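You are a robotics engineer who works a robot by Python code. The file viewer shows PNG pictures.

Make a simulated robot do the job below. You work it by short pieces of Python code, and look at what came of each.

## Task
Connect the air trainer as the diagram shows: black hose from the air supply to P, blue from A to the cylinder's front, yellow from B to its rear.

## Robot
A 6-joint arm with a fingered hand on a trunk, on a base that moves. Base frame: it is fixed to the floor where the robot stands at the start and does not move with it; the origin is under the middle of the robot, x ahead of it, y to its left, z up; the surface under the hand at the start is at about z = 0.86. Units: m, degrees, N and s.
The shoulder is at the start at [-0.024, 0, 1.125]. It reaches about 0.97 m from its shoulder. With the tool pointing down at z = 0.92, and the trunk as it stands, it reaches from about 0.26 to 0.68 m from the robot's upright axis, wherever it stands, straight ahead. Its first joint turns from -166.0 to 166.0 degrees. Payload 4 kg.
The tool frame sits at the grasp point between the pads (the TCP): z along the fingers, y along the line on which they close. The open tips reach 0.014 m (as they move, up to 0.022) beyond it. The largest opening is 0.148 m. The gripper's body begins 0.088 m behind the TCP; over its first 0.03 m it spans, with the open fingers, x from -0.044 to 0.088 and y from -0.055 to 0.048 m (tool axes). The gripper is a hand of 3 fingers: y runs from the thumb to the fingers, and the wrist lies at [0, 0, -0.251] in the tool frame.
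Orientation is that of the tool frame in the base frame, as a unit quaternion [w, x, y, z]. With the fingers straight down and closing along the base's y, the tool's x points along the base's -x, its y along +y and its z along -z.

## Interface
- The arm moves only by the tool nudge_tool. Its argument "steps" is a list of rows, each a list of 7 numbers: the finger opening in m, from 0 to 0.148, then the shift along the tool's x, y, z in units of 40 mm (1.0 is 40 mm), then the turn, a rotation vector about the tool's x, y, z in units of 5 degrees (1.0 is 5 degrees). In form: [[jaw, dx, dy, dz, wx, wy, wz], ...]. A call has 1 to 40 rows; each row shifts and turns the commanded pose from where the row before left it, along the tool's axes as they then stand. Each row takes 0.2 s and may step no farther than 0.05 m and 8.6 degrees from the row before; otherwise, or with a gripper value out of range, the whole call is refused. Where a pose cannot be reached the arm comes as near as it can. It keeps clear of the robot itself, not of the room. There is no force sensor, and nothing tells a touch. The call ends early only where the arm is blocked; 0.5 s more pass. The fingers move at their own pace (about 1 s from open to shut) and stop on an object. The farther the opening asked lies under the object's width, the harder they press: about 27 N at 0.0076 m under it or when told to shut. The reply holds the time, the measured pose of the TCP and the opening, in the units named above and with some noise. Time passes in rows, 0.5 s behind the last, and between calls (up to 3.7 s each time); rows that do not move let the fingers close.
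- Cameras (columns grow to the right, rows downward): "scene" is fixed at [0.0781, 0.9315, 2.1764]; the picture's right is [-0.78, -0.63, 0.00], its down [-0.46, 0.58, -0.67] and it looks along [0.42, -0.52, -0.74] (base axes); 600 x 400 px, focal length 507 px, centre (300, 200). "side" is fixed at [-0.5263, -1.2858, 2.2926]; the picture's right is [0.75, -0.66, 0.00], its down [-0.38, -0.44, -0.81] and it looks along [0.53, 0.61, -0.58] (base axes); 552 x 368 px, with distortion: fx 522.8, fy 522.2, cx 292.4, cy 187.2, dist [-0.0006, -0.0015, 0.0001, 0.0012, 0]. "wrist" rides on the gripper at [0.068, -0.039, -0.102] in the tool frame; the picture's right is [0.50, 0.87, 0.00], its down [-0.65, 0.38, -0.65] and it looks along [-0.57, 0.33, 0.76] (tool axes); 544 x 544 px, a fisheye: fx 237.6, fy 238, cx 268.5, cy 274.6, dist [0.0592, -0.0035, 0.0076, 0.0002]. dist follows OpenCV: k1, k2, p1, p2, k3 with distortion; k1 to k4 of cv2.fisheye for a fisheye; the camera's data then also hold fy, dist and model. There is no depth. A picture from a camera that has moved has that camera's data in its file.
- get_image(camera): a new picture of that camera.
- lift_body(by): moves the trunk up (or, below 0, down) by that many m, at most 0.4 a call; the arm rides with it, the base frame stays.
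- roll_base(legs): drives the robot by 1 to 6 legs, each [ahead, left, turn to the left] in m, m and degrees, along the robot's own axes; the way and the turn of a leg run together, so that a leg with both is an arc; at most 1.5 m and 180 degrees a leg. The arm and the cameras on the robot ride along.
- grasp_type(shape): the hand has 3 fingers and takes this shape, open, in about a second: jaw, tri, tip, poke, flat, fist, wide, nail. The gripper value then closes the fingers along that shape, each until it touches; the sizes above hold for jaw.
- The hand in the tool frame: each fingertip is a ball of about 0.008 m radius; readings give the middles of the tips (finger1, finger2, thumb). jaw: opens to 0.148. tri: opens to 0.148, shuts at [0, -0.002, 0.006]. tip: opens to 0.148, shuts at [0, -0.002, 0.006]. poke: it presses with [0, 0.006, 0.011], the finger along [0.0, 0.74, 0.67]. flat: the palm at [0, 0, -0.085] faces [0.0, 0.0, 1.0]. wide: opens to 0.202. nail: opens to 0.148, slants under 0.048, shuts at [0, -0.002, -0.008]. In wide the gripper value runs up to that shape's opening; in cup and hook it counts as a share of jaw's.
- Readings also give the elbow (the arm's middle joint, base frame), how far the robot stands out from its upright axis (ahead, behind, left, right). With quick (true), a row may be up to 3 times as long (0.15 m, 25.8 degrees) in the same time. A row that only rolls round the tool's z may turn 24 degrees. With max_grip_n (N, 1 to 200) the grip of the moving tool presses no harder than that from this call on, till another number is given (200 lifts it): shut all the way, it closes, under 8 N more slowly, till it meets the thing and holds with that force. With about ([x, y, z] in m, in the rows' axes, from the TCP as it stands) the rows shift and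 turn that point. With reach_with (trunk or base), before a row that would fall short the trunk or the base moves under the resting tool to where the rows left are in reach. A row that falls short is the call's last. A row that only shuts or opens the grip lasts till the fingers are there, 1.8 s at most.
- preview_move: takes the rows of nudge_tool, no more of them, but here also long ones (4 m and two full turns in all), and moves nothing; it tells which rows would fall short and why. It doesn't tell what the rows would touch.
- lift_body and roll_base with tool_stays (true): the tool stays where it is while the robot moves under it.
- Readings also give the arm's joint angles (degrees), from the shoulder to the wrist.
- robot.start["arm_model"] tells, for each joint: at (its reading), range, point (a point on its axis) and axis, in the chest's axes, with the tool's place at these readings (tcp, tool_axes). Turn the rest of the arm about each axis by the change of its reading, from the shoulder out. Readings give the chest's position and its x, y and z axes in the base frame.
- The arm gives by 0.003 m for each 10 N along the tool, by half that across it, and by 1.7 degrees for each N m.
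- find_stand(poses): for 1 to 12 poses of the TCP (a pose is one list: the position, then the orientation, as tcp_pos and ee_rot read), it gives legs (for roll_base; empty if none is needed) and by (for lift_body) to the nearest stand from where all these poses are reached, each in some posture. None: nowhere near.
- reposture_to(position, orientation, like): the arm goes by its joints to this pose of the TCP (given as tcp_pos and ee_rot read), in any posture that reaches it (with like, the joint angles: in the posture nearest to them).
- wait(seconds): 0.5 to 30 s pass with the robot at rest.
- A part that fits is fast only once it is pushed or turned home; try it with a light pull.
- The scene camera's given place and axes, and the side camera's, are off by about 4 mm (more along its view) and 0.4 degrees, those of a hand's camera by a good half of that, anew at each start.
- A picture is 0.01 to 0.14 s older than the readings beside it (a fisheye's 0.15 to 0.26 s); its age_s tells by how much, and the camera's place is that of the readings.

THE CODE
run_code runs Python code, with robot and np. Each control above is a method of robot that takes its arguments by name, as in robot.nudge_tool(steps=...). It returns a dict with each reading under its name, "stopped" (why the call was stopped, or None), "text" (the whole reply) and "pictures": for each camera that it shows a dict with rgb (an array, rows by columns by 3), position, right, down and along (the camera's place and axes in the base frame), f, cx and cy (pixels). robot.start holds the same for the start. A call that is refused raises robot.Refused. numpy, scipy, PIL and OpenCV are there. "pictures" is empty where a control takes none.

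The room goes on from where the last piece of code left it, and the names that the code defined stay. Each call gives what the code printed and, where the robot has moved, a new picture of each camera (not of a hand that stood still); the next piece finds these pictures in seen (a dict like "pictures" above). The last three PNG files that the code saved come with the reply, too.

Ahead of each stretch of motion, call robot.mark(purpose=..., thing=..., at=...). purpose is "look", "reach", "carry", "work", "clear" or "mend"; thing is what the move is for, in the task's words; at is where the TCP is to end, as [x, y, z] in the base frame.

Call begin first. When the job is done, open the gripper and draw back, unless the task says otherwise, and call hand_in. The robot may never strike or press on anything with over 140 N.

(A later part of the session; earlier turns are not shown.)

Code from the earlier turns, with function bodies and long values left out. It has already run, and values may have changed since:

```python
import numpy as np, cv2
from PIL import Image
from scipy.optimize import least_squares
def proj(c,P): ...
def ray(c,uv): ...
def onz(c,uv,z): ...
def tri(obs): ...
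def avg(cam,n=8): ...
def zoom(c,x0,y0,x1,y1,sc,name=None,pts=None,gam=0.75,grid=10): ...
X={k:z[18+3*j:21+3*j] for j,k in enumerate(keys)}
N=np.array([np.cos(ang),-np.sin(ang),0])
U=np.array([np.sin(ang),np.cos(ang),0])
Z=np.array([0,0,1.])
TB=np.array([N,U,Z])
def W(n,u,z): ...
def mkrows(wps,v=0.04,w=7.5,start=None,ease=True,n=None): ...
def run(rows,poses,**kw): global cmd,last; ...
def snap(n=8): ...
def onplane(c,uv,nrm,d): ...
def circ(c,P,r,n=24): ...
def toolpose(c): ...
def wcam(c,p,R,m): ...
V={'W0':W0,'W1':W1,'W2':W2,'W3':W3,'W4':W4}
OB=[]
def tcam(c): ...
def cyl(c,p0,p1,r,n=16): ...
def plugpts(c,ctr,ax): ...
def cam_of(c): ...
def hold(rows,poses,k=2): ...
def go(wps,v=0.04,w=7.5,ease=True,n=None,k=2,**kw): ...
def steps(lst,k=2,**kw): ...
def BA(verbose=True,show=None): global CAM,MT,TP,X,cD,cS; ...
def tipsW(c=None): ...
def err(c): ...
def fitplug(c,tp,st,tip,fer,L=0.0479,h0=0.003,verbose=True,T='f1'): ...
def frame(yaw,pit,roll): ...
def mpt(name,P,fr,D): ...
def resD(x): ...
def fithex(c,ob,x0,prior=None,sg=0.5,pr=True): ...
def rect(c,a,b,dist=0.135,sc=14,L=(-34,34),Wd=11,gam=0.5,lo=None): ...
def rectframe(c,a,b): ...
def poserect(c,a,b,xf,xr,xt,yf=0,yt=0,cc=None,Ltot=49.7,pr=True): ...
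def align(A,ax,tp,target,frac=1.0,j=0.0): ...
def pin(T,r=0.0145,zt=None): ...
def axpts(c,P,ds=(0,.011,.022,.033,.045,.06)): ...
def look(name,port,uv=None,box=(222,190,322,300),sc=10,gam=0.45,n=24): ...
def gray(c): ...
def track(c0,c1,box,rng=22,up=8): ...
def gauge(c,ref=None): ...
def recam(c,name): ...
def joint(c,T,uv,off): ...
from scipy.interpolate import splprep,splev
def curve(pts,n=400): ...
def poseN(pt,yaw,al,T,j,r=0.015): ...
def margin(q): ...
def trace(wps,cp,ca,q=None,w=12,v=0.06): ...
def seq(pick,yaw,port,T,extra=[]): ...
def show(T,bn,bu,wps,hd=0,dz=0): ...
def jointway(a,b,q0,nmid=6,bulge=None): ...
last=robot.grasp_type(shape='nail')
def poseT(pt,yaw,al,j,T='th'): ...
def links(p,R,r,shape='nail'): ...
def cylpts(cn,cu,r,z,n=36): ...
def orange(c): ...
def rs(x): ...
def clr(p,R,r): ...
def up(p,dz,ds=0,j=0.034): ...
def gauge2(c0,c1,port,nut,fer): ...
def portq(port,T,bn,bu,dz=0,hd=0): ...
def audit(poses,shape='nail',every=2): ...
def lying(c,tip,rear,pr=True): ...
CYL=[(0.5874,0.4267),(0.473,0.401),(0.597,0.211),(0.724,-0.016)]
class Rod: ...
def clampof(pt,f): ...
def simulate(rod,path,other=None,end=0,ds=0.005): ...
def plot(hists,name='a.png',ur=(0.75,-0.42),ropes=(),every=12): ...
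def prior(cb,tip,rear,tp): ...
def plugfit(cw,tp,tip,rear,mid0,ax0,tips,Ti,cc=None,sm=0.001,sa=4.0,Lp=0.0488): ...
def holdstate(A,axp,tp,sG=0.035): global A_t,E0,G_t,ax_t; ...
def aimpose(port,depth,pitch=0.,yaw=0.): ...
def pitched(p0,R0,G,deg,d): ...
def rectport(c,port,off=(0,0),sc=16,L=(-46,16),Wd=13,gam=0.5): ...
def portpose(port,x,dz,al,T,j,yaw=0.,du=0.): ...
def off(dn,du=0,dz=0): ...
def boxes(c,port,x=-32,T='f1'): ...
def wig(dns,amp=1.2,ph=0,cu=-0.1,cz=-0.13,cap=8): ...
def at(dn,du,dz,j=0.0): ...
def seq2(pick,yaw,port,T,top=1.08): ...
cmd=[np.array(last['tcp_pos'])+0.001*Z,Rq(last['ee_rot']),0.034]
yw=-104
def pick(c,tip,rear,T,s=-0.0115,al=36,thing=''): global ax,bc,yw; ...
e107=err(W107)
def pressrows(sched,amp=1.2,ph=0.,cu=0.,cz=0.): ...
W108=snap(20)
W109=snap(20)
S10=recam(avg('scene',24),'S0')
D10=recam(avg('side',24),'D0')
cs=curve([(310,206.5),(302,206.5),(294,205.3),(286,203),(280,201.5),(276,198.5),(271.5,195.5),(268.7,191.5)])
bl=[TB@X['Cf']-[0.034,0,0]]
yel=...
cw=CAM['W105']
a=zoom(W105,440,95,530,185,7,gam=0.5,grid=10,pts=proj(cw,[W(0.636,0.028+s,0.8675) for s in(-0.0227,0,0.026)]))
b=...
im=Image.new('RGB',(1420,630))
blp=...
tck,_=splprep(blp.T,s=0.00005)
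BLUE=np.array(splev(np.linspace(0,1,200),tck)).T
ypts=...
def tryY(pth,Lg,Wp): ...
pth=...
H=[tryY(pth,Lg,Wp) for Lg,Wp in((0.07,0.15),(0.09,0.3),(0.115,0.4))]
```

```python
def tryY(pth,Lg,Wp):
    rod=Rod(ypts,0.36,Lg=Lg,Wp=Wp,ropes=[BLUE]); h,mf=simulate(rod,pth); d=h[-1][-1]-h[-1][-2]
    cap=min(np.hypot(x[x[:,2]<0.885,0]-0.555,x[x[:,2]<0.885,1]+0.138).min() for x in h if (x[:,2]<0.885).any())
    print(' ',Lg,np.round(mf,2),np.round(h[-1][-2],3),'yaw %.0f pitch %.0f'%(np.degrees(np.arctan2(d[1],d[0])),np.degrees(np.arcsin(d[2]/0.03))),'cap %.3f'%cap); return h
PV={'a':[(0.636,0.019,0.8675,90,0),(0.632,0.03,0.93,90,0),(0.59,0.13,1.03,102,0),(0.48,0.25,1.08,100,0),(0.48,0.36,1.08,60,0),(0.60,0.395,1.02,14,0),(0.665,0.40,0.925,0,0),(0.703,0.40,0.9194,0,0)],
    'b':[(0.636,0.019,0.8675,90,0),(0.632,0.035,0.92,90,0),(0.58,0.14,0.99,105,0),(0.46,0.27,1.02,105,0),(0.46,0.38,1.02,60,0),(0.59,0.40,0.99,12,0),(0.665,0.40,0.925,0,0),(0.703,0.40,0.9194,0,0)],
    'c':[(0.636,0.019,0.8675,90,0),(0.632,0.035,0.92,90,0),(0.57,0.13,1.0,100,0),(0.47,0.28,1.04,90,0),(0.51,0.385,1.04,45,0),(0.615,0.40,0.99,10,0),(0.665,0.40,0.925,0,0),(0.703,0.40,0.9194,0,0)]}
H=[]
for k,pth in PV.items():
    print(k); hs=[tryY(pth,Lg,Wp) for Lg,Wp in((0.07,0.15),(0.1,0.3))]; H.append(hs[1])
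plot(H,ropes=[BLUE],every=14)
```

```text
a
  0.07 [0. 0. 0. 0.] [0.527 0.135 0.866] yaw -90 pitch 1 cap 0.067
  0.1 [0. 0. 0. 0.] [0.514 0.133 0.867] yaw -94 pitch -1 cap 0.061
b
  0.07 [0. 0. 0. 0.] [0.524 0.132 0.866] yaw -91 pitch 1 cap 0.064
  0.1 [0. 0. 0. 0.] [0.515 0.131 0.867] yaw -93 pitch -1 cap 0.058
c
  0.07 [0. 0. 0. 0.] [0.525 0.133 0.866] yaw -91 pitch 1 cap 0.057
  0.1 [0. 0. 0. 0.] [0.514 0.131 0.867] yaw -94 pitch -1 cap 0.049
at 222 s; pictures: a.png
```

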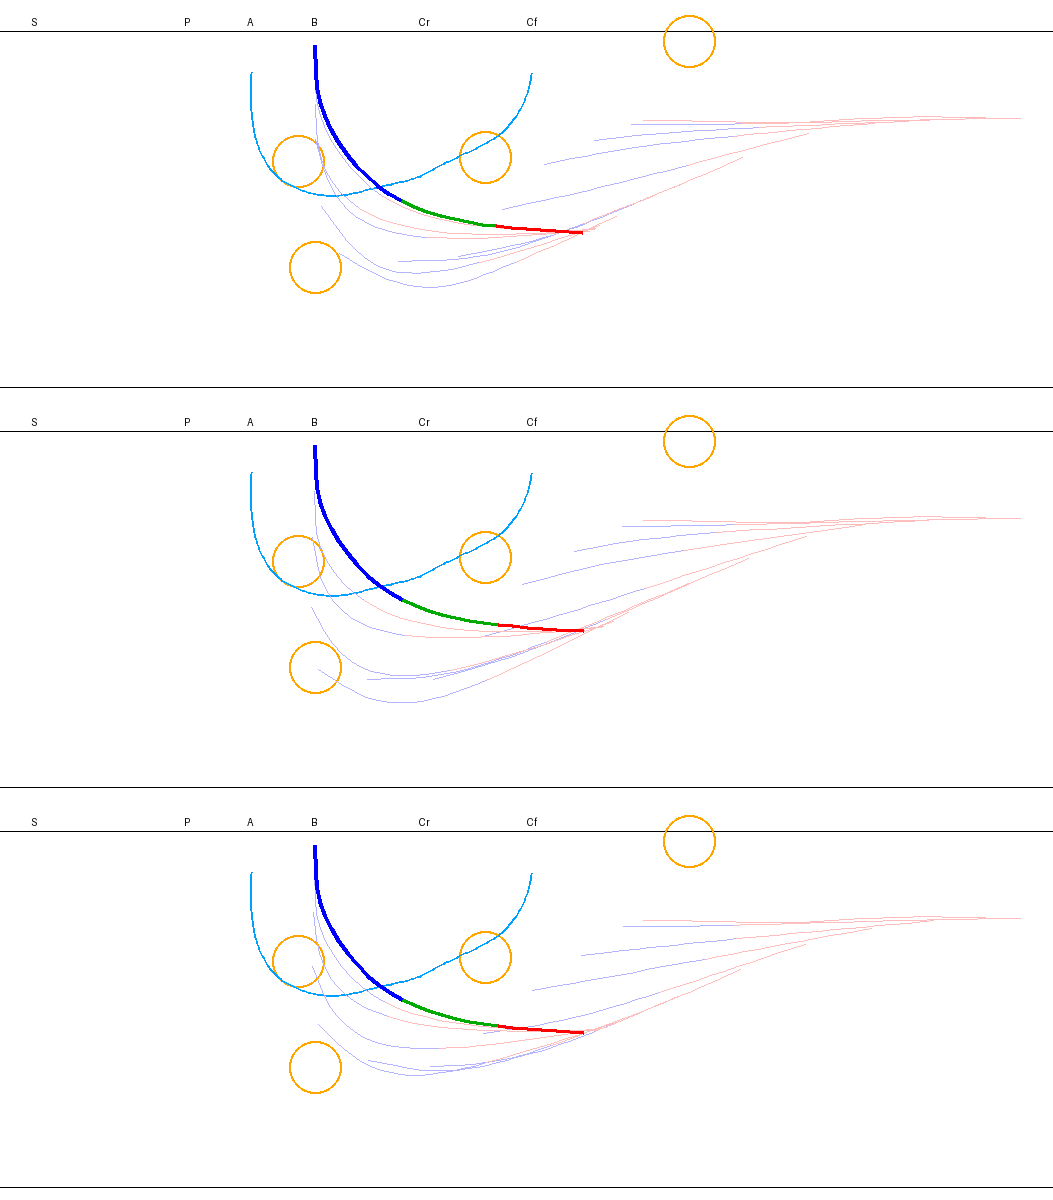

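```python
A_,B_=onz(cw,(461.3,175),0.8675),onz(cw,(504.7,121.5),0.8675); d=A_-B_; print(TB@A_,TB@B_,np.linalg.norm(d),np.degrees(np.arctan2(d@U,d@N)))
e=[TB@onz(cw,uv,0.8605) for uv in[(381,51),(390,61),(402,67),(415,69),(428,67),(440,61),(449,52)]]; e=np.array(e)
o=least_squares(lambda x:np.hypot(e[:,0]-x[0],e[:,1]-x[1])-0.029,[0.724,-0.016]); print(o.x,o.fun); OR=[o.x[0],o.x[1],0.029,0.8995]
ax=d/np.linalg.norm(d); bc=B_+0.0227*ax; pt=bc-0.0115*ax; pt[2]=0.8691
for yw_ in (90,86,83):
    p,R,_=poseN(pt,yw_,36,'f1',0); print(yw_,clr(p,R,0.022),clr(p,R,0.0145))
p1,R1,_=cmd
rel=[(p1-0.002*N,R1,0.012),(p1-0.007*N+0.002*Z,R1,0.022)]
w1=(p1-0.02*N+0.016*Z-0.002*U,R1,0.028); w2=(p1-0.05*N+0.045*Z-0.015*U,R1,0.028)
YW=85; hb=poseN(pt+0.055*Z-0.004*ax-0.003*N,YW,36,'f1',0.028); w4=poseN(pt+0.008*Z,YW,36,'f1',0.028)
mid=jointway(w2,hb+([30,33,0,66,41,84,-53],),last['joint angles'],bulge=0.03*Z-0.012*N,nmid=5)
rows,poses=mkrows([w1,w2]+mid+[w4],v=0.028,w=8.4,start=rel[-1]); print(len(rows),np.linalg.norm(np.array(rows)[:,4:],axis=1).max()*5)
audit(poses,every=2); print([min(clr(p,R,0.022).values()) for p,R,j in poses[-7:]])
```

```text
[0.6366 0.0536 0.8675] [0.6371 0.0042 0.8675] 0.04936342534920056 90.53618618130285
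[ 0.7262 -0.0169] [-0.0003 -0.0001  0.0002  0.0003  0.     -0.0003 -0.0002]
90 {'th': 74.7, 'f1': 67.9, 'f2': -0.6} {'th': 69.3, 'f1': 64.8, 'f2': 2.9}
86 {'th': 75.2, 'f1': 66.5, 'f2': 3.0} {'th': 69.6, 'f1': 63.7, 'f2': 6.2}
83 {'th': 75.5, 'f1': 65.4, 'f2': 5.9} {'th': 69.7, 'f1': 62.9, 'f2': 8.8}
qa [   2.    6.    0.  102.  -24.   18. -149.] qb [ 32.  33.   0.  70.  42.  79. -54.] 0.0 0.0
31 8.146998474908559
0 [0.693 0.159 0.959] lean 44 minz 0.945 maxn 0.723 cam [0.65 0.09 1.06] [   1   15    0   96  -29   16 -144] 0.0
2 [0.678 0.156 0.974] lean 44 minz 0.960 maxn 0.709 cam [0.64 0.09 1.08] [   1   12    0   98  -27   17 -145] 0.0
4 [0.653 0.145 0.998] lean 44 minz 0.984 maxn 0.684 cam [0.61 0.07 1.1 ] [   2    6    0  102  -24   18 -149] 0.0
6 [0.646 0.135 1.001] lean 39 minz 0.984 maxn 0.679 cam [0.6  0.06 1.1 ] [   2    6    0   99  -21   26 -138] 0.0
8 [0.643 0.124 1.002] lean 34 minz 0.985 maxn 0.676 cam [0.59 0.05 1.09] [   3    8    0   94  -16   34 -128] 0.0
10 [0.639 0.113 1.002] lean 28 minz 0.985 maxn 0.669 cam [0.57 0.04 1.09] [   5    9    0   90  -10   42 -119] 0.0
12 [0.636 0.102 0.999] lean 23 minz 0.985 maxn 0.660 cam [0.56 0.04 1.08] [   7   11    0   86   -5   49 -110] 0.0
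14 [0.633 0.091 0.995] lean 18 minz 0.986 maxn 0.669 cam [0.55 0.03 1.07] [  10   14    0   82    1   55 -101] 0.0
16 [0.631 0.08  0.988] lean 14 minz 0.983 maxn 0.681 cam [0.54 0.03 1.07] [ 14  16   0  78   8  60 -92] 0.0
18 [0.63  0.068 0.979] lean 14 minz 0.974 maxn 0.690 cam [0.54 0.03 1.06] [ 17  19   0  75  15  65 -83] 0.0
20 [0.63  0.057 0.968] lean 17 minz 0.959 maxn 0.695 cam [0.54 0.03 1.06] [ 21  22   0  73  22  70 -75] 0.0
22 [0.631 0.044 0.954] lean 23 minz 0.943 maxn 0.697 cam [0.55 0.02 1.05] [ 25  25   0  72  29  73 -67] 0.0
24 [0.634 0.028 0.939] lean 30 minz 0.927 maxn 0.697 cam [0.56 0.01 1.04] [ 29  30   0  69  37  78 -59] 0.0
26 [0.635 0.022 0.919] lean 36 minz 0.908 maxn 0.692 cam [0.56 0.   1.02] [ 32  33   0  70  43  79 -54] 0.0
28 [0.637 0.024 0.891] lean 36 minz 0.880 maxn 0.694 cam [0.57 0.   1.  ] [ 31  35   0  72  43  76 -56] 0.0
30 [0.638 0.026 0.875] lean 36 minz 0.864 maxn 0.695 cam [0.57 0.   0.98] [ 31  36   0  72  43  74 -57] 0.0
max joint step 6.0
[43.7, 32.1, 23.7, 14.6, 7.4, 4.5, 3.9]
at 222 s; pictures: none, as the robot has not moved
```

```python
robot.mark(purpose="clear",thing="blue hose plug in the cylinder's front port",at=rel[-1][0].tolist())
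steps(rel,k=0,max_grip_n=6)
W110=snap(8)
robot.mark(purpose="reach",thing="yellow hose's left plug",at=w4[0].tolist())
run(*hold(rows,poses,2))
W111=snap(16); print(tipsW(W111),TB@err(W111)*1000); cw=cam_of(W111)
zoom(W111,210,200,330,320,9,'a.png',gam=0.5,grid=5,pts=proj(cw,[bc+s*ax for s in(-0.0227,-0.011,0,0.011,0.026)]))
rectport(W110,'Cf',gam=0.42).save('b.png')
```

```text
t 223.3 stopped None tcp(nuz) [0.6993 0.162  0.9532] err(nuz)mm [ 3.4  2.3 -2.2] rot err [-0.    0.43 -0.1 ]
 grip 0.0195 tips [[0.0176, 0.0076, -0.0078], [-0.0169, 0.0079, -0.0073], [-0.0002, -0.0168, -0.0088]] r [19.2 18.7 16.8] q [1.4, 16.0, 0.0, 94.6, -28.2, 16.7, -144.3]
t 230.0 stopped None tcp(nuz) [0.6393 0.0291 0.8747] err(nuz)mm [ 1.4  3.  -0.3] rot err [0.12 0.16 0.07]
 grip 0.027 tips [[0.0194, 0.011, -0.0078], [-0.0195, 0.0104, -0.0073], [-0.0001, -0.0222, -0.0079]] r [22.3 22.1 22.2] q [30.5, 36.3, 0.0, 71.5, 43.3, 74.7, -56.3]
[[0.6401 0.0413 0.894 ]
 [0.6566 0.0126 0.8736]
 [0.6188 0.016  0.8745]] [ 1.1967  1.8203 -0.4327]
at 230 s; pictures: scene, wrist, side, a.png, b.png
```

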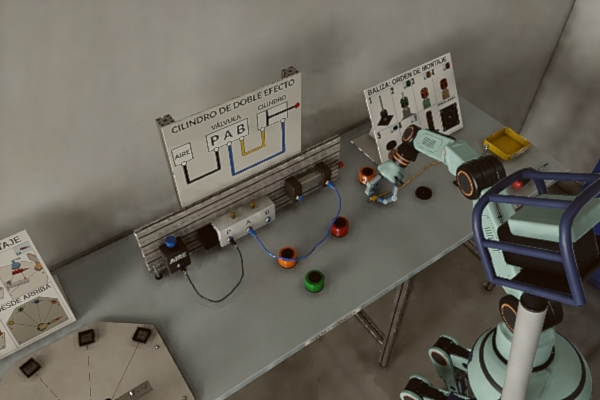

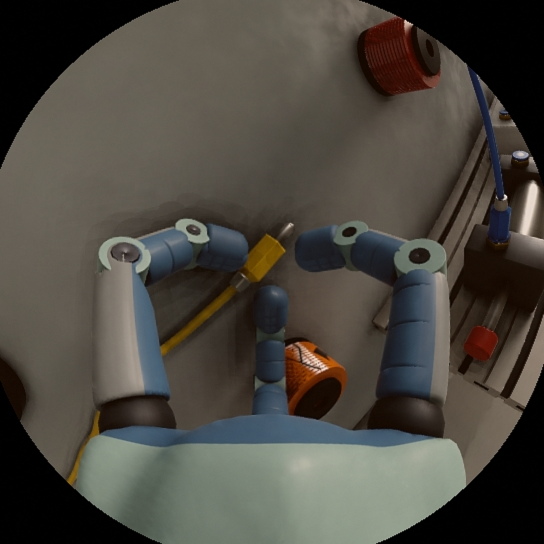

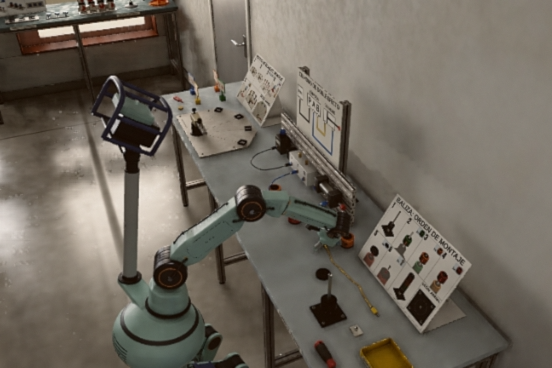

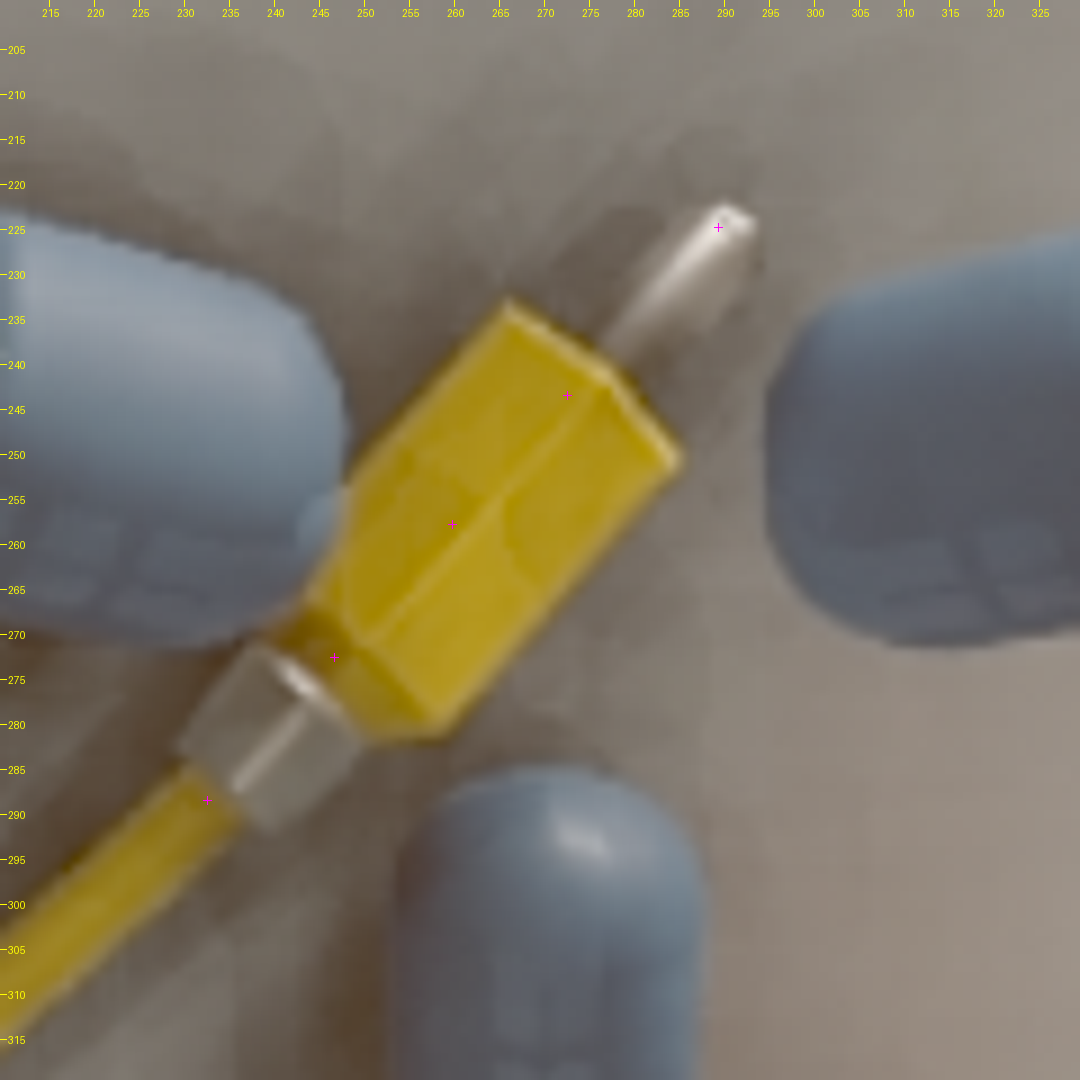

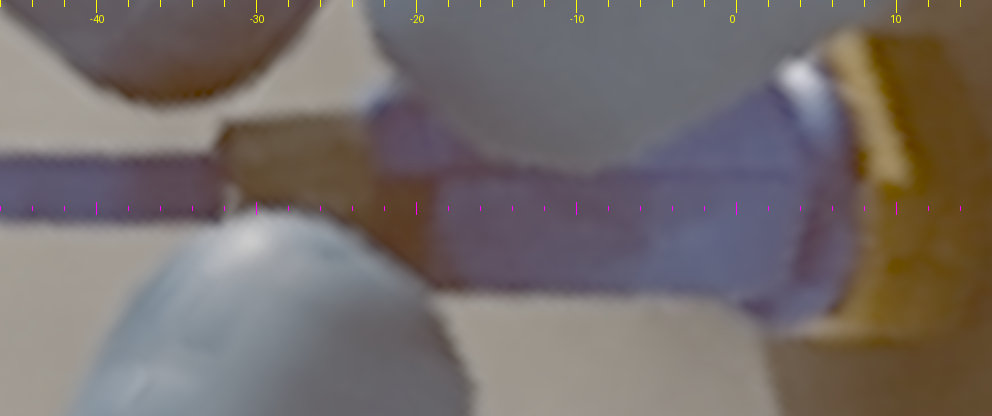

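```python
def pick(c,tip,rear,T,s=-0.0115,al=36,thing='',dyaw=0):
    global bc,ax,yw
    bc,ax,yw=lying(c,tip,rear); e=err(c); e[2]=0
    pt=bc+s*ax-e; pt[2]=0.8696
    p1=poseN(pt,yw+dyaw,al,T,cmd[2]); print('shift',TB@(p1[0]-cmd[0]))
    robot.mark(purpose="reach",thing=thing,at=p1[0].tolist())
    pm=((p1[0]+cmd[0])/2+np.r_[(p1[0]-cmd[0])[:2]/2,0],p1[1],cmd[2])
    steps([pm,p1,(p1[0],p1[1],0.0),(p1[0],p1[1],0.0),(p1[0],p1[1],0.0)],k=1,max_grip_n=6)
    c2=snap(16); print(tipsW(c2)); zoom(c2,215,205,325,315,10,'a.png',gam=0.5,grid=5,pts=proj(cam_of(c2),[bc+s*ax for s in(-0.0227,-0.011,0,0.011,0.026)])); return c2
W112=pick(W111,(291.8,223.2),(234,287.2),'f1',thing="yellow hose's left plug",dyaw=-4)
```

```text
tip [0.6371 0.0547 0.8675] rear [0.6372 0.0052 0.8675] L 49.5 yaw 90.1
shift [-0.0012 -0.0008 -0.0075]
t 231.8 stopped None tcp(nuz) [0.6374 0.0259 0.8685] err(nuz)mm [0.7 0.6 1. ] rot err [ 0.09  0.13 -0.1 ]
 grip 0.0142 tips [[0.0104, 0.0061, -0.0102], [-0.0132, 0.009, -0.0078], [-0.0007, -0.015, -0.0078]] r [12.1 16.  15. ] q [30.6, 37.0, 0.0, 71.3, 43.1, 74.9, -57.4]
[[0.6377 0.0296 0.8837]
 [0.651  0.0147 0.8706]
 [0.624  0.0156 0.8699]]
at 232 s; pictures: scene, wrist, side, a.png
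```

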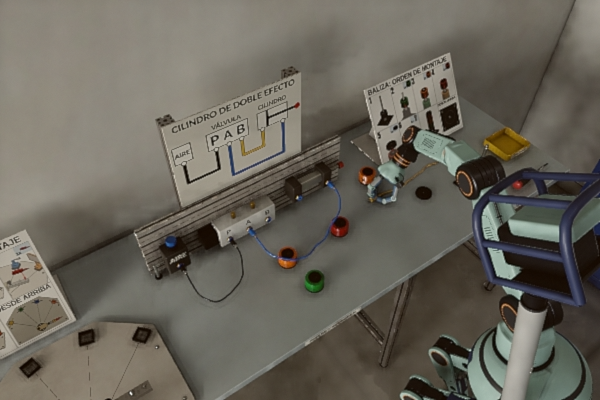

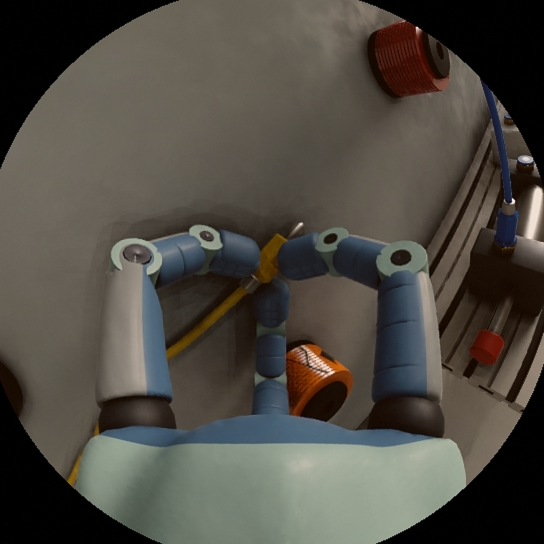

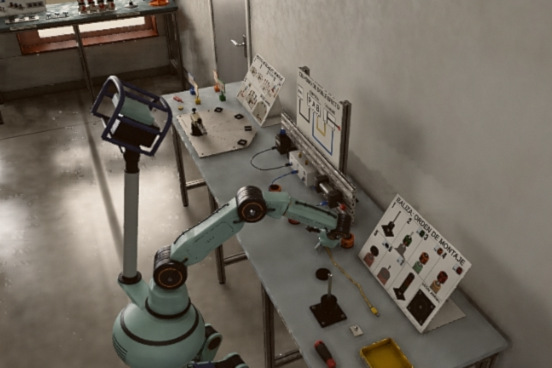

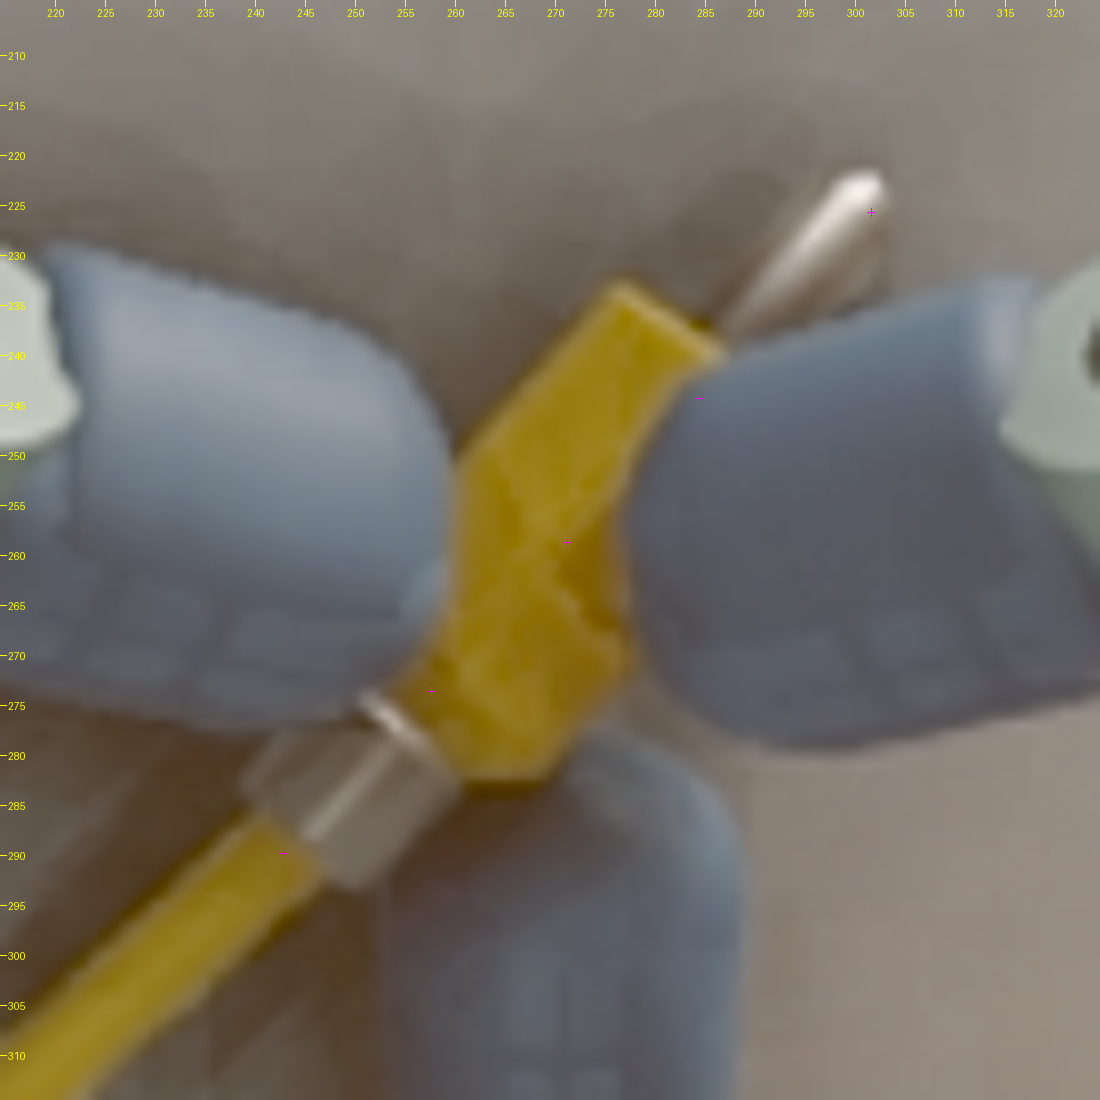

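```python
p0,R0,_=cmd
wp=[(p0+0.025*Z-0.001*N+0.002*U,R0,0.0),poseN(W(0.622,0.055,0.95),89,37,'f1',0.0),poseN(W(0.565,0.135,1.005),95,38,'f1',0.0),poseN(W(0.465,0.28,1.04),85,39,'f1',0.0),poseN(W(0.505,0.385,1.04),42,40,'f1',0.0),poseN(W(0.615,0.40,0.99),7,40,'f1',0.0),poseN(W(0.664,0.399,0.9235),-3,40,'f1',0.0)]
rows,poses=mkrows(wp,v=0.026,w=7); print(len(rows),np.round(np.linalg.norm(np.array(rows)[:,1:4],axis=1)*40,1),np.linalg.norm(np.array(rows)[:,4:],axis=1).max()*5)
audit(poses,every=4)
```

```text
37 [ 4.2  7.3 10.  12.3 16.2 20.5 22.8 23.5 25.3 26.1 25.8 24.7 26.3 27.8 28.1 27.1 25.  21.8 18.  18.1 19.9 20.6 20.1 18.6 16.3 17.4 22.9 26.4 27.2 25.2 20.1
 18.4 16.5 13.9 10.9  7.6  4.4] 6.7291117835183325
0 [0.637 0.025 0.872] lean 36 minz 0.864 maxn 0.690 cam [0.57 0.   0.98] [ 31  37   0  71  43  75 -58] 0.0
4 [0.632 0.037 0.915] lean 36 minz 0.907 maxn 0.687 cam [0.56 0.01 1.02] [ 30  33   0  70  42  79 -55] 0.0
8 [0.602 0.098 0.976] lean 37 minz 0.967 maxn 0.660 cam [0.53 0.07 1.08] [ 26  25   0  74  42  82 -52] 0.0
12 [0.544 0.173 1.013] lean 38 minz 1.004 maxn 0.603 cam [0.48 0.14 1.12] [ 18  14   0  86  43  78 -48] 0.0
16 [0.481 0.259 1.035] lean 39 minz 1.026 maxn 0.536 cam [0.41 0.23 1.14] [  7   2   0  99  44  65 -37] 0.0
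20 [0.467 0.332 1.039] lean 39 minz 1.029 maxn 0.505 cam [0.39 0.32 1.14] [ -8  -3   0 106  40  44 -11] 0.0
24 [0.511 0.392 1.039] lean 40 minz 1.029 maxn 0.532 cam [0.44 0.42 1.14] [-22   2   0 101   1  27  52] 0.0
28 [0.598 0.401 1.007] lean 40 minz 0.998 maxn 0.623 cam [0.54 0.46 1.11] [-25  16   0  85 -35  35 106] 0.0
32 [0.657 0.4   0.954] lean 40 minz 0.944 maxn 0.683 cam [0.62 0.47 1.06] [-24  29   0  72 -44  42 123] 0.0
36 [0.675 0.398 0.922] lean 40 minz 0.913 maxn 0.701 cam [0.64 0.47 1.03] [-24  34   0  68 -46  44 128] 0.0
max joint step 18.3
at 232 s; pictures: none, as the robot has not moved
```

```python
robot.mark(purpose="carry",thing="yellow hose plug to port B",at=wp[-1][0].tolist())
run(*hold(rows,poses,2))
c=look('W113','B',box=(215,180,345,310),sc=8,gam=0.5)
S11=recam(avg('scene',16),'S0'); D11=recam(avg('side',16),'D0'); zoom(D11,235,155,345,265,8,'b.png',gam=0.6,grid=10)
```

```text
t 240.1 stopped None tcp(nuz) [0.6748 0.3997 0.92  ] err(nuz)mm [-0.1  1.3 -2.2] rot err [-0.14  0.57  0.07]
 grip 0.0115 tips [[0.0097, 0.0051, -0.0088], [-0.011, 0.0067, -0.0085], [-0.0001, -0.0134, -0.0089]] r [11.  12.9 13.4] q [-23.6, 34.4, 0.0, 67.8, -45.1, 43.7, 127.7]
[[0.6778 0.3989 0.9331]
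 [0.6642 0.3879 0.922 ]
 [0.6647 0.4107 0.9219]] err [ 0.1  0.2 -2.8] port px [320.2822 203.6336]
at 240 s; pictures: scene, wrist, side, a.png, b.png
```

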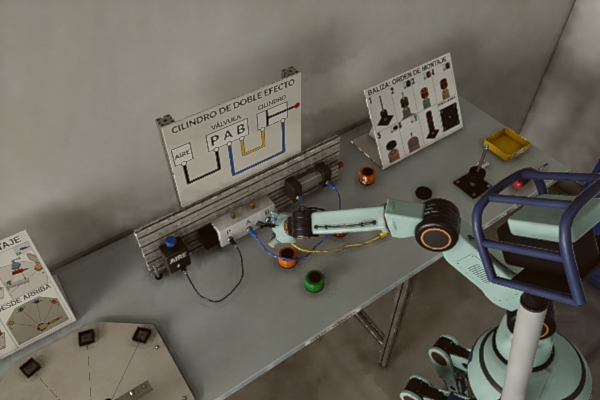

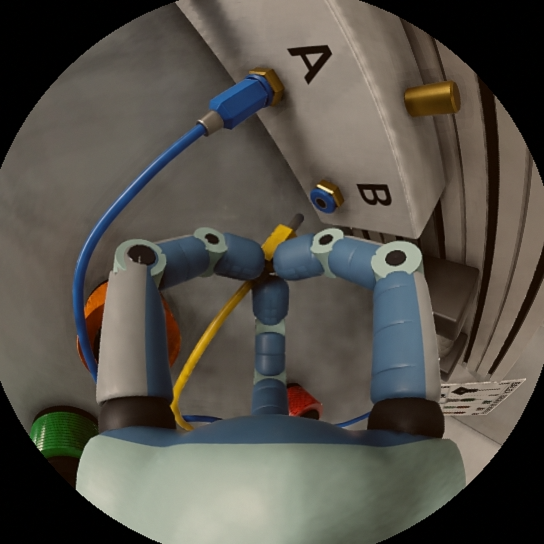

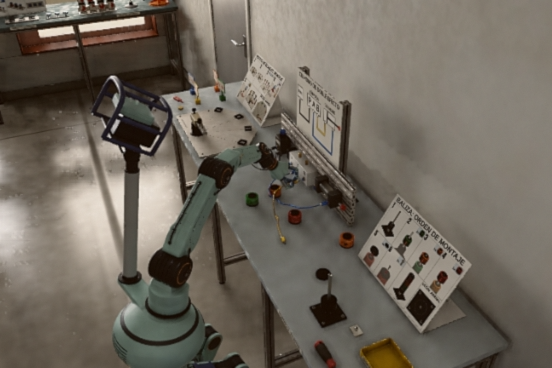

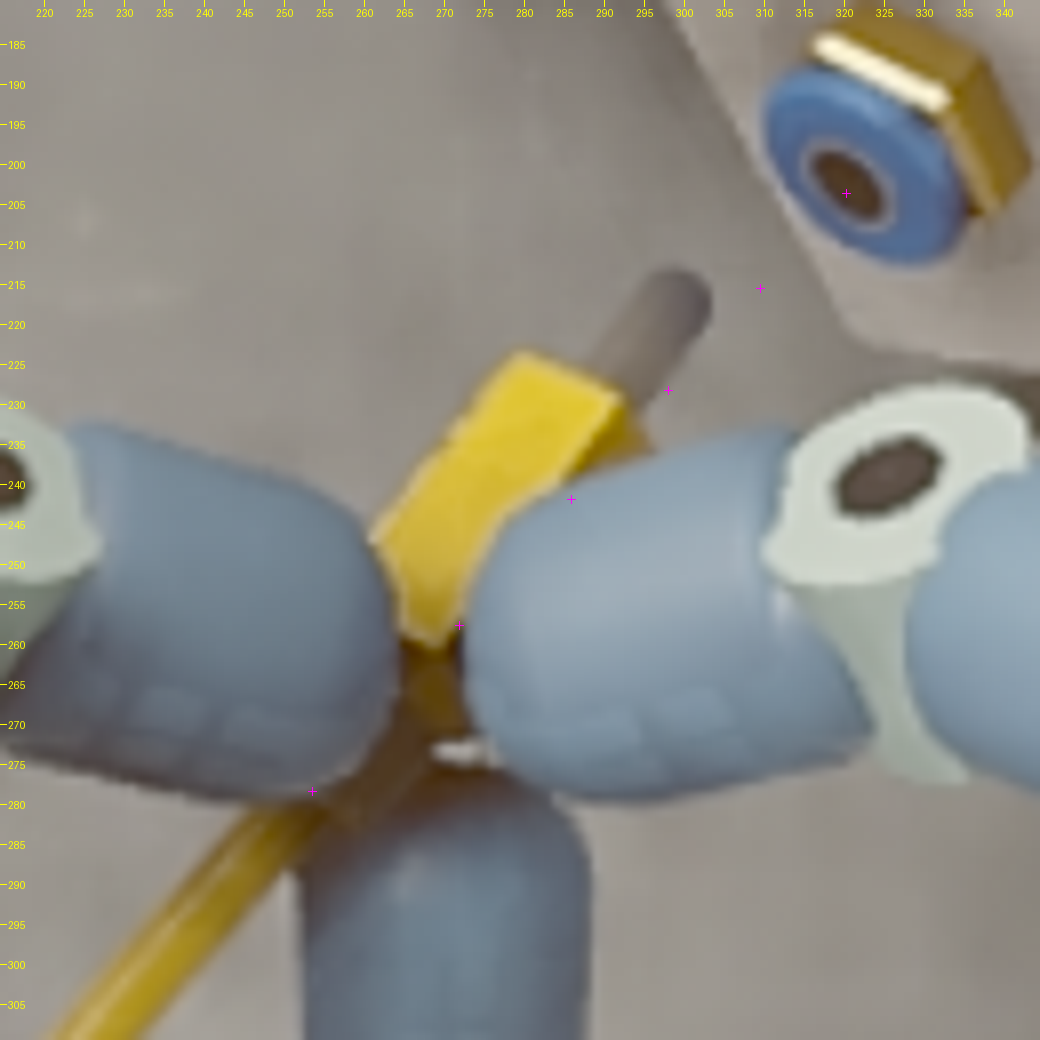

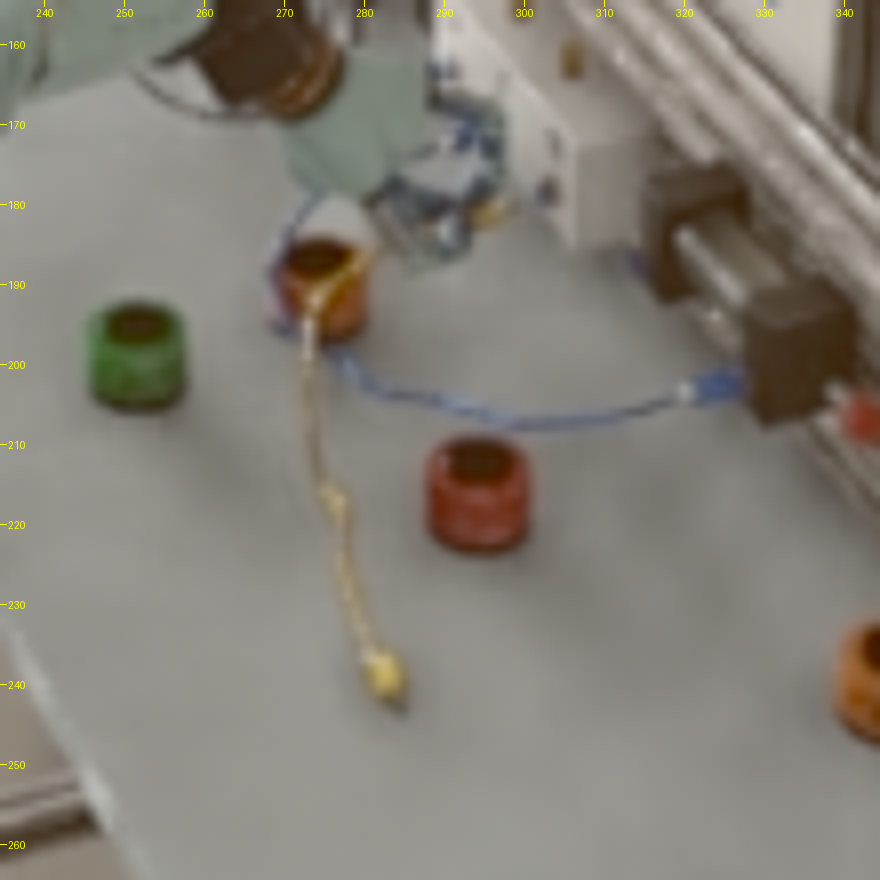

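```python
V['W113']=W113; OB.append(('W113','B',(320.3,202.5),0.3)); BA(show=['B'])
a=zoom(W113,240,205,310,295,12,gam=0.6,grid=5); b=zoom(W113,235,240,305,330,12,gam=0.3,grid=5)
im=Image.new('RGB',(1690,1080)); im.paste(a,(0,0)); im.paste(b,(850,0)); im.save('a.png')
def hexpt(x,s,k,r=0.0079):
    f,l,u=frame(*x[3:6]); a=np.radians(60*k); return W(*x[:3])+s*f+r*(np.cos(a)*l+np.sin(a)*u)
# calibrate on the plug lying on the bench (k=0 left vertex, 1 upper left, 2 upper right)
c1=cam_of(W111)
ob=[('f',0,(265.7,233)),('f',1,(277.3,241)),('f',2,(285.3,250.3)),('r',1,(249.8,271.7)),('r',2,(258.5,281))]
def rs(z):
    x=np.r_[z[0],z[1],0.8675,z[2],0,z[3]]; o=[proj(c1,hexpt(x,z[4] if w=='f' else z[5],k,z[6]))-uv for w,k,uv in ob]
    return np.r_[np.concatenate(o),proj(c1,W(*x[:3]))-(291.8,223.2),z[3]/5]
o=least_squares(rs,[0.637,0.0547,90,0,-0.015,-0.037,0.0079],x_scale=[.001,.001,1,1,.001,.001,.001]); print(o.x,np.round(o.fun,1)); HX=o.x[4:]
```

```text
mount [-0.8311 -0.3502  0.8568  2.9839 -0.5602 -3.4136] sd [0.3988 0.3102 0.6274 1.3856 1.7244 1.3797] rms 0.4467229283330739
W102 [ 0.5  0.4 -0.   0.2 -0.1  0. ]
W105 [-0.4 -0.7 -0.8  0.1  0.2 -0.2]
W113 [-0.3 -0.2 -0.   0.  -0.  -0.1]
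B [0.7225 0.4    0.9198] [0.5 0.5 0.6]
[ 0.6372  0.0547 90.7198  1.1145 -0.0159 -0.0381  0.0083] [ 0.3  0.  -0.1 -0.4 -0.1  0.3 -0.2  0.1  0.3 -0.1  0.   0.   0.2]
at 240 s; pictures: a.png
```

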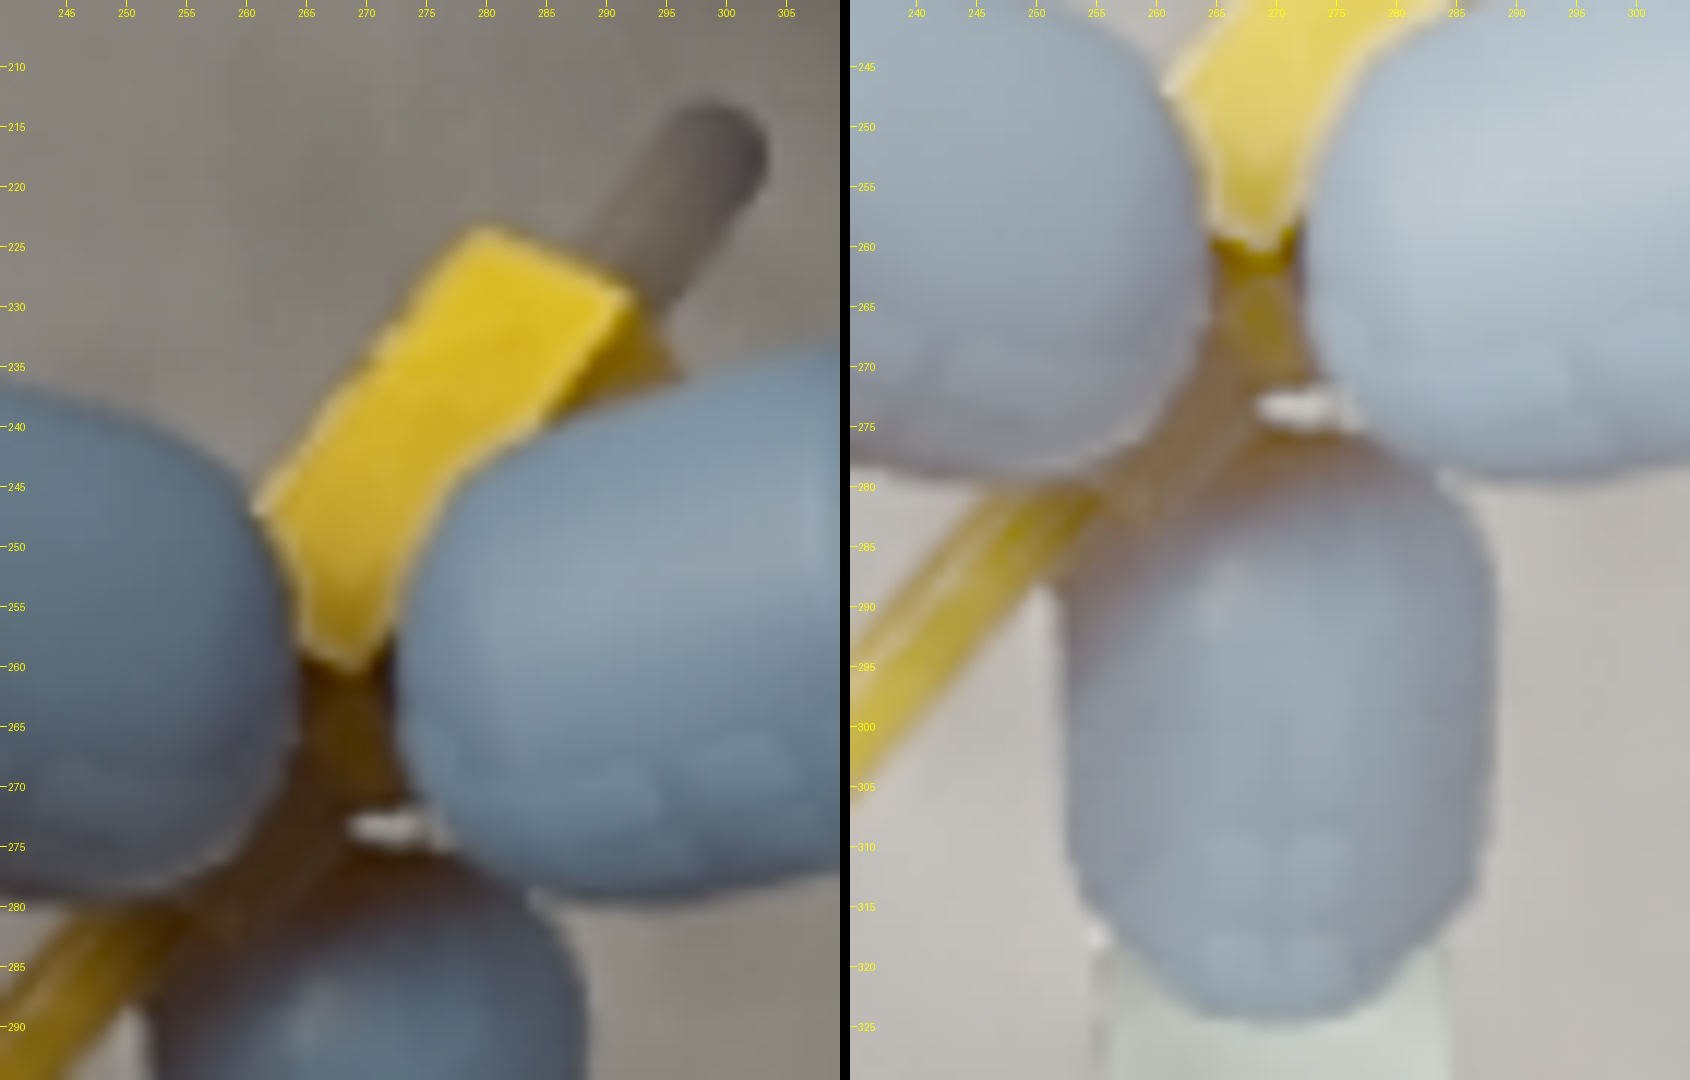

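```python
import inspect
zoom(W113,225,185,345,305,9,'a.png',gam=0.5,grid=5)
zoom(W112,225,195,345,315,9,'b.png',gam=0.5,grid=5)
```

```text
at 240 s; pictures: a.png, b.png
```

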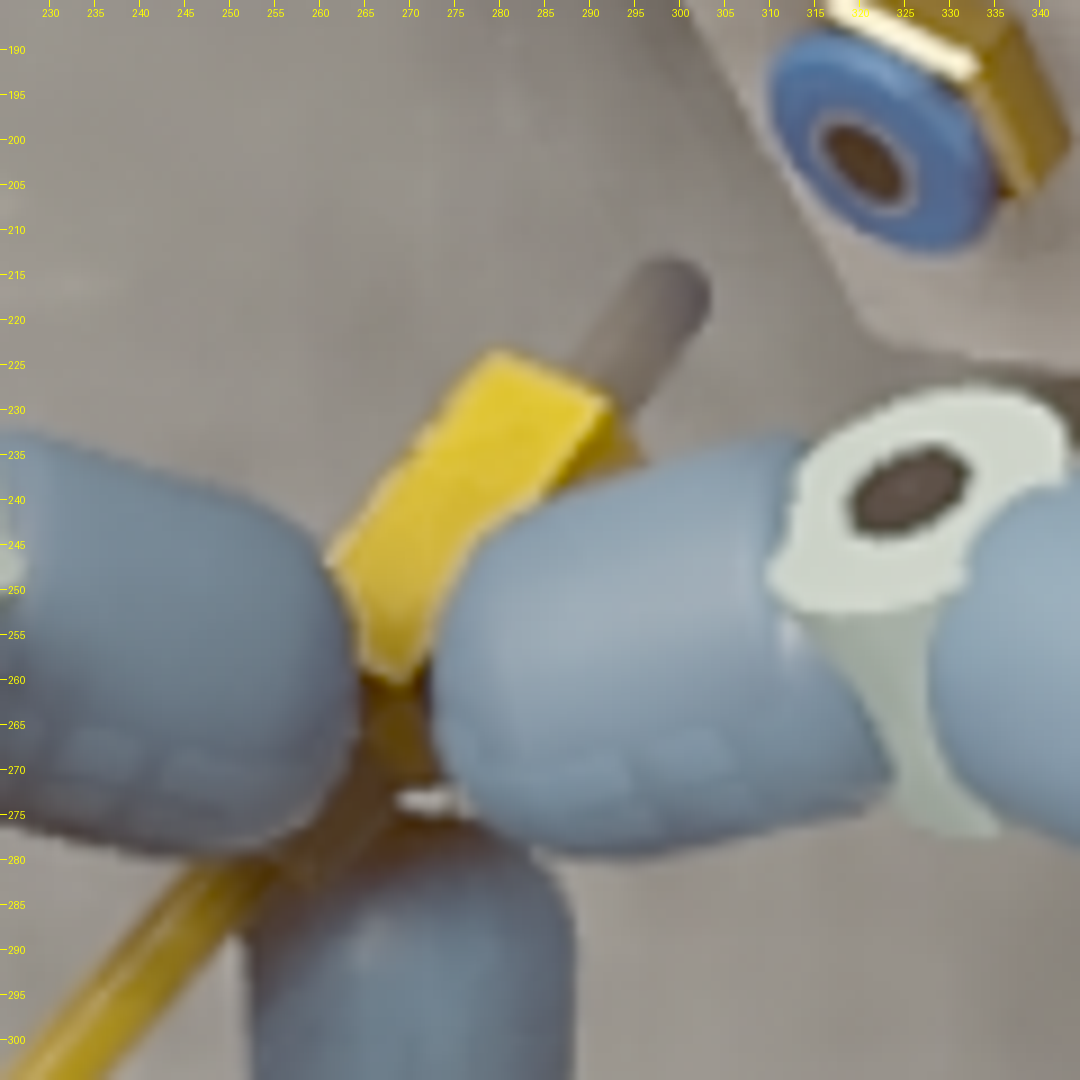

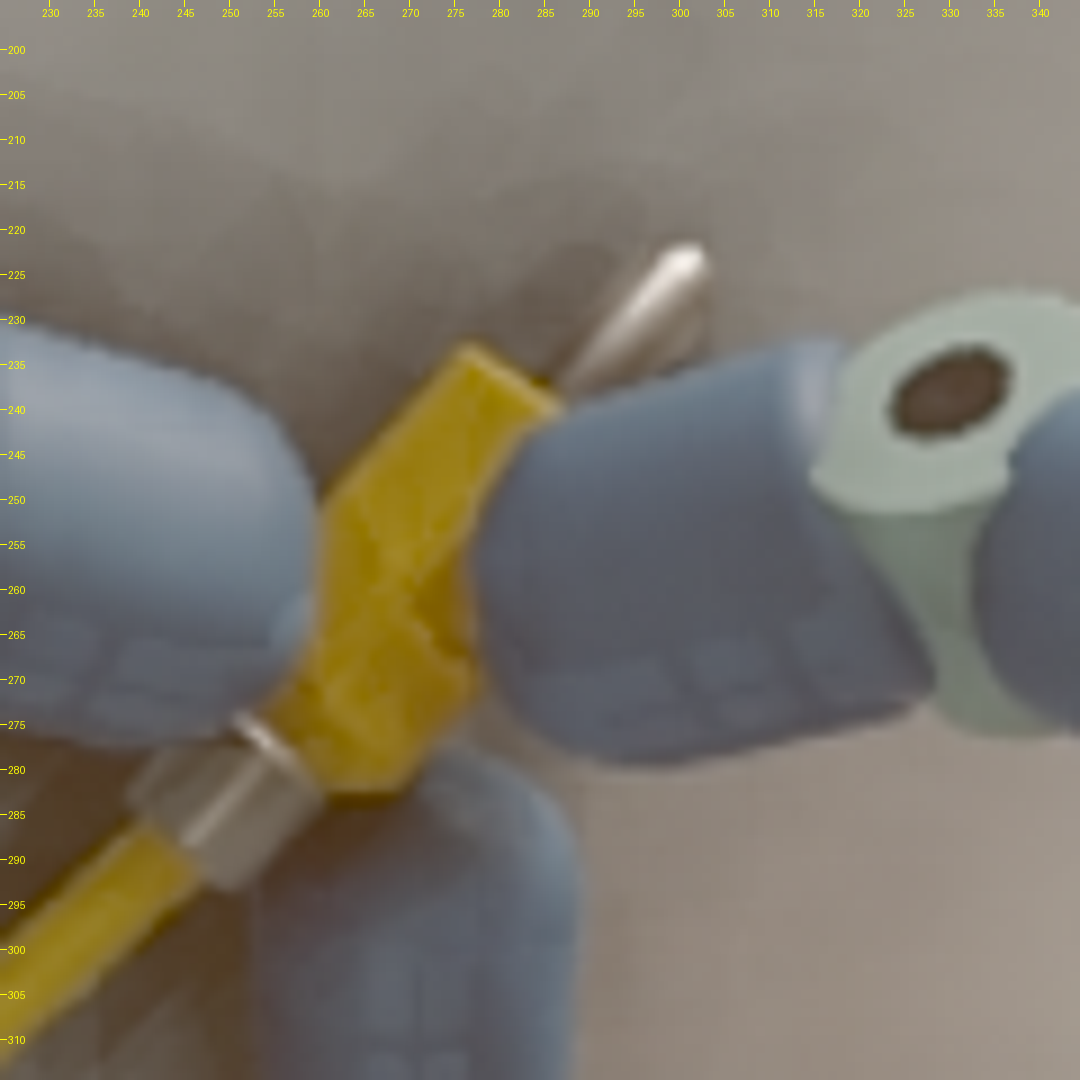

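```python
cw=CAM['W113']; tp=TP['W113']
FT=[tp[0]+tp[1]@np.array(f) for f in last['fingertips']]
print('HX',HX)
def lined(a,b,p):
    a,b,p=map(np.array,(a,b,p)); d=(b-a)/np.linalg.norm(b-a); return d[0]*(p-a)[1]-d[1]*(p-a)[0]
def P2(x,s,k,r=HX[2]): return np.ravel(proj(cw,hexpt(x,s,k,r)))
def res(x,wf=1):
    r=[]
    r+=list((P2(x,0,0,0)-(300.7,213.7))/0.7)
    r+=list((P2(x,HX[0],0)-(279.5,223.3))/0.5)
    r+=list((P2(x,HX[0],1)-(292,229))/0.5)
    r+=list((P2(x,HX[1],1)-(269.3,260.5))/0.7)
    r.append(lined(P2(x,HX[0],0),P2(x,HX[1],0),(261,247))/0.5)
    r.append(lined(P2(x,HX[0],1),P2(x,HX[0],2),(296.5,236))/0.7)
    r+=list((P2(x,-0.0488,0,0)-(256,280))/2.0)
    f,l,u=frame(*x[3:6]); A=W(*x[:3]); ds=[np.linalg.norm(np.cross(q-A,f)) for q in FT]
    r+=[wf*(ds[0]-0.015)/0.0012,wf*(ds[1]-ds[2])/0.0015,wf*((ds[1]+ds[2])/2-0.0118)/0.001]
    return np.array(r)
for wf in (1,0.01):
  for r0 in (0,20):
    o=least_squares(res,[0.708,0.4,0.915,0,-10,r0],x_scale=[.001]*3+[1]*3,args=(wf,)); x=o.x
    f,l,u=frame(*x[3:6]); A=W(*x[:3])
    print(wf,np.round(x,4),'sd',np.round(np.sqrt(np.diag(np.linalg.inv(o.jac.T@o.jac))),4),np.round(o.fun,1),[(round((q-A)@f*1000,1),round(np.linalg.norm(np.cross(q-A,f))*1000,1)) for q in FT])
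    if wf==1: xb=x.copy()
pts=[P2(xb,s,k) for s in HX[:2] for k in range(6)]+[P2(xb,s,0,0) for s in (0,-0.0488,-0.06,-0.07)]
zoom(W113,225,185,345,305,9,'a.png',gam=0.4,grid=5,pts=pts)
```

```text
HX [-0.0159 -0.0381  0.0083]
1 [ 0.7102  0.4008  0.9137  2.2743 -6.8875  1.2605] sd [0.0004 0.0006 0.0009 0.8006 1.0316 2.3979] [ 0.   0.6 -0.6 -0.4  0.2 -0.2 -0.   0.3  0.5  0.6 -1.2 -0.3  0.3 -0.1 -0.1] [(np.float64(-34.8), np.float64(15.4)), (np.float64(-47.4), np.float64(11.7)), (np.float64(-46.1), np.float64(11.8))]
1 [ 0.7102  0.4008  0.9137  2.2743 -6.8875  1.2605] sd [0.0004 0.0006 0.0009 0.8006 1.0316 2.3978] [ 0.   0.6 -0.6 -0.4  0.2 -0.2 -0.   0.3  0.5  0.6 -1.2 -0.3  0.3 -0.1 -0.1] [(np.float64(-34.8), np.float64(15.4)), (np.float64(-47.4), np.float64(11.7)), (np.float64(-46.1), np.float64(11.8))]
0.01 [ 0.7111  0.4001  0.9125  2.8942 -5.8895  1.6884] sd [0.0012 0.0011 0.0018 1.2158 1.7067 2.5845] [ 0.   0.3 -0.4 -0.3 -0.1  0.  -0.1  0.1  0.7  0.4 -1.1 -0.7  0.  -0.   0. ] [(np.float64(-35.5), np.float64(17.1)), (np.float64(-48.4), np.float64(11.1)), (np.float64(-46.8), np.float64(13.5))]
0.01 [ 0.7111  0.4001  0.9125  2.8942 -5.8895  1.6884] sd [0.0012 0.0011 0.0018 1.2158 1.7067 2.5846] [ 0.   0.3 -0.4 -0.3 -0.1  0.  -0.1  0.1  0.7  0.4 -1.1 -0.7  0.  -0.   0. ] [(np.float64(-35.5), np.float64(17.1)), (np.float64(-48.4), np.float64(11.1)), (np.float64(-46.8), np.float64(13.5))]
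at 240 s; pictures: a.png
```

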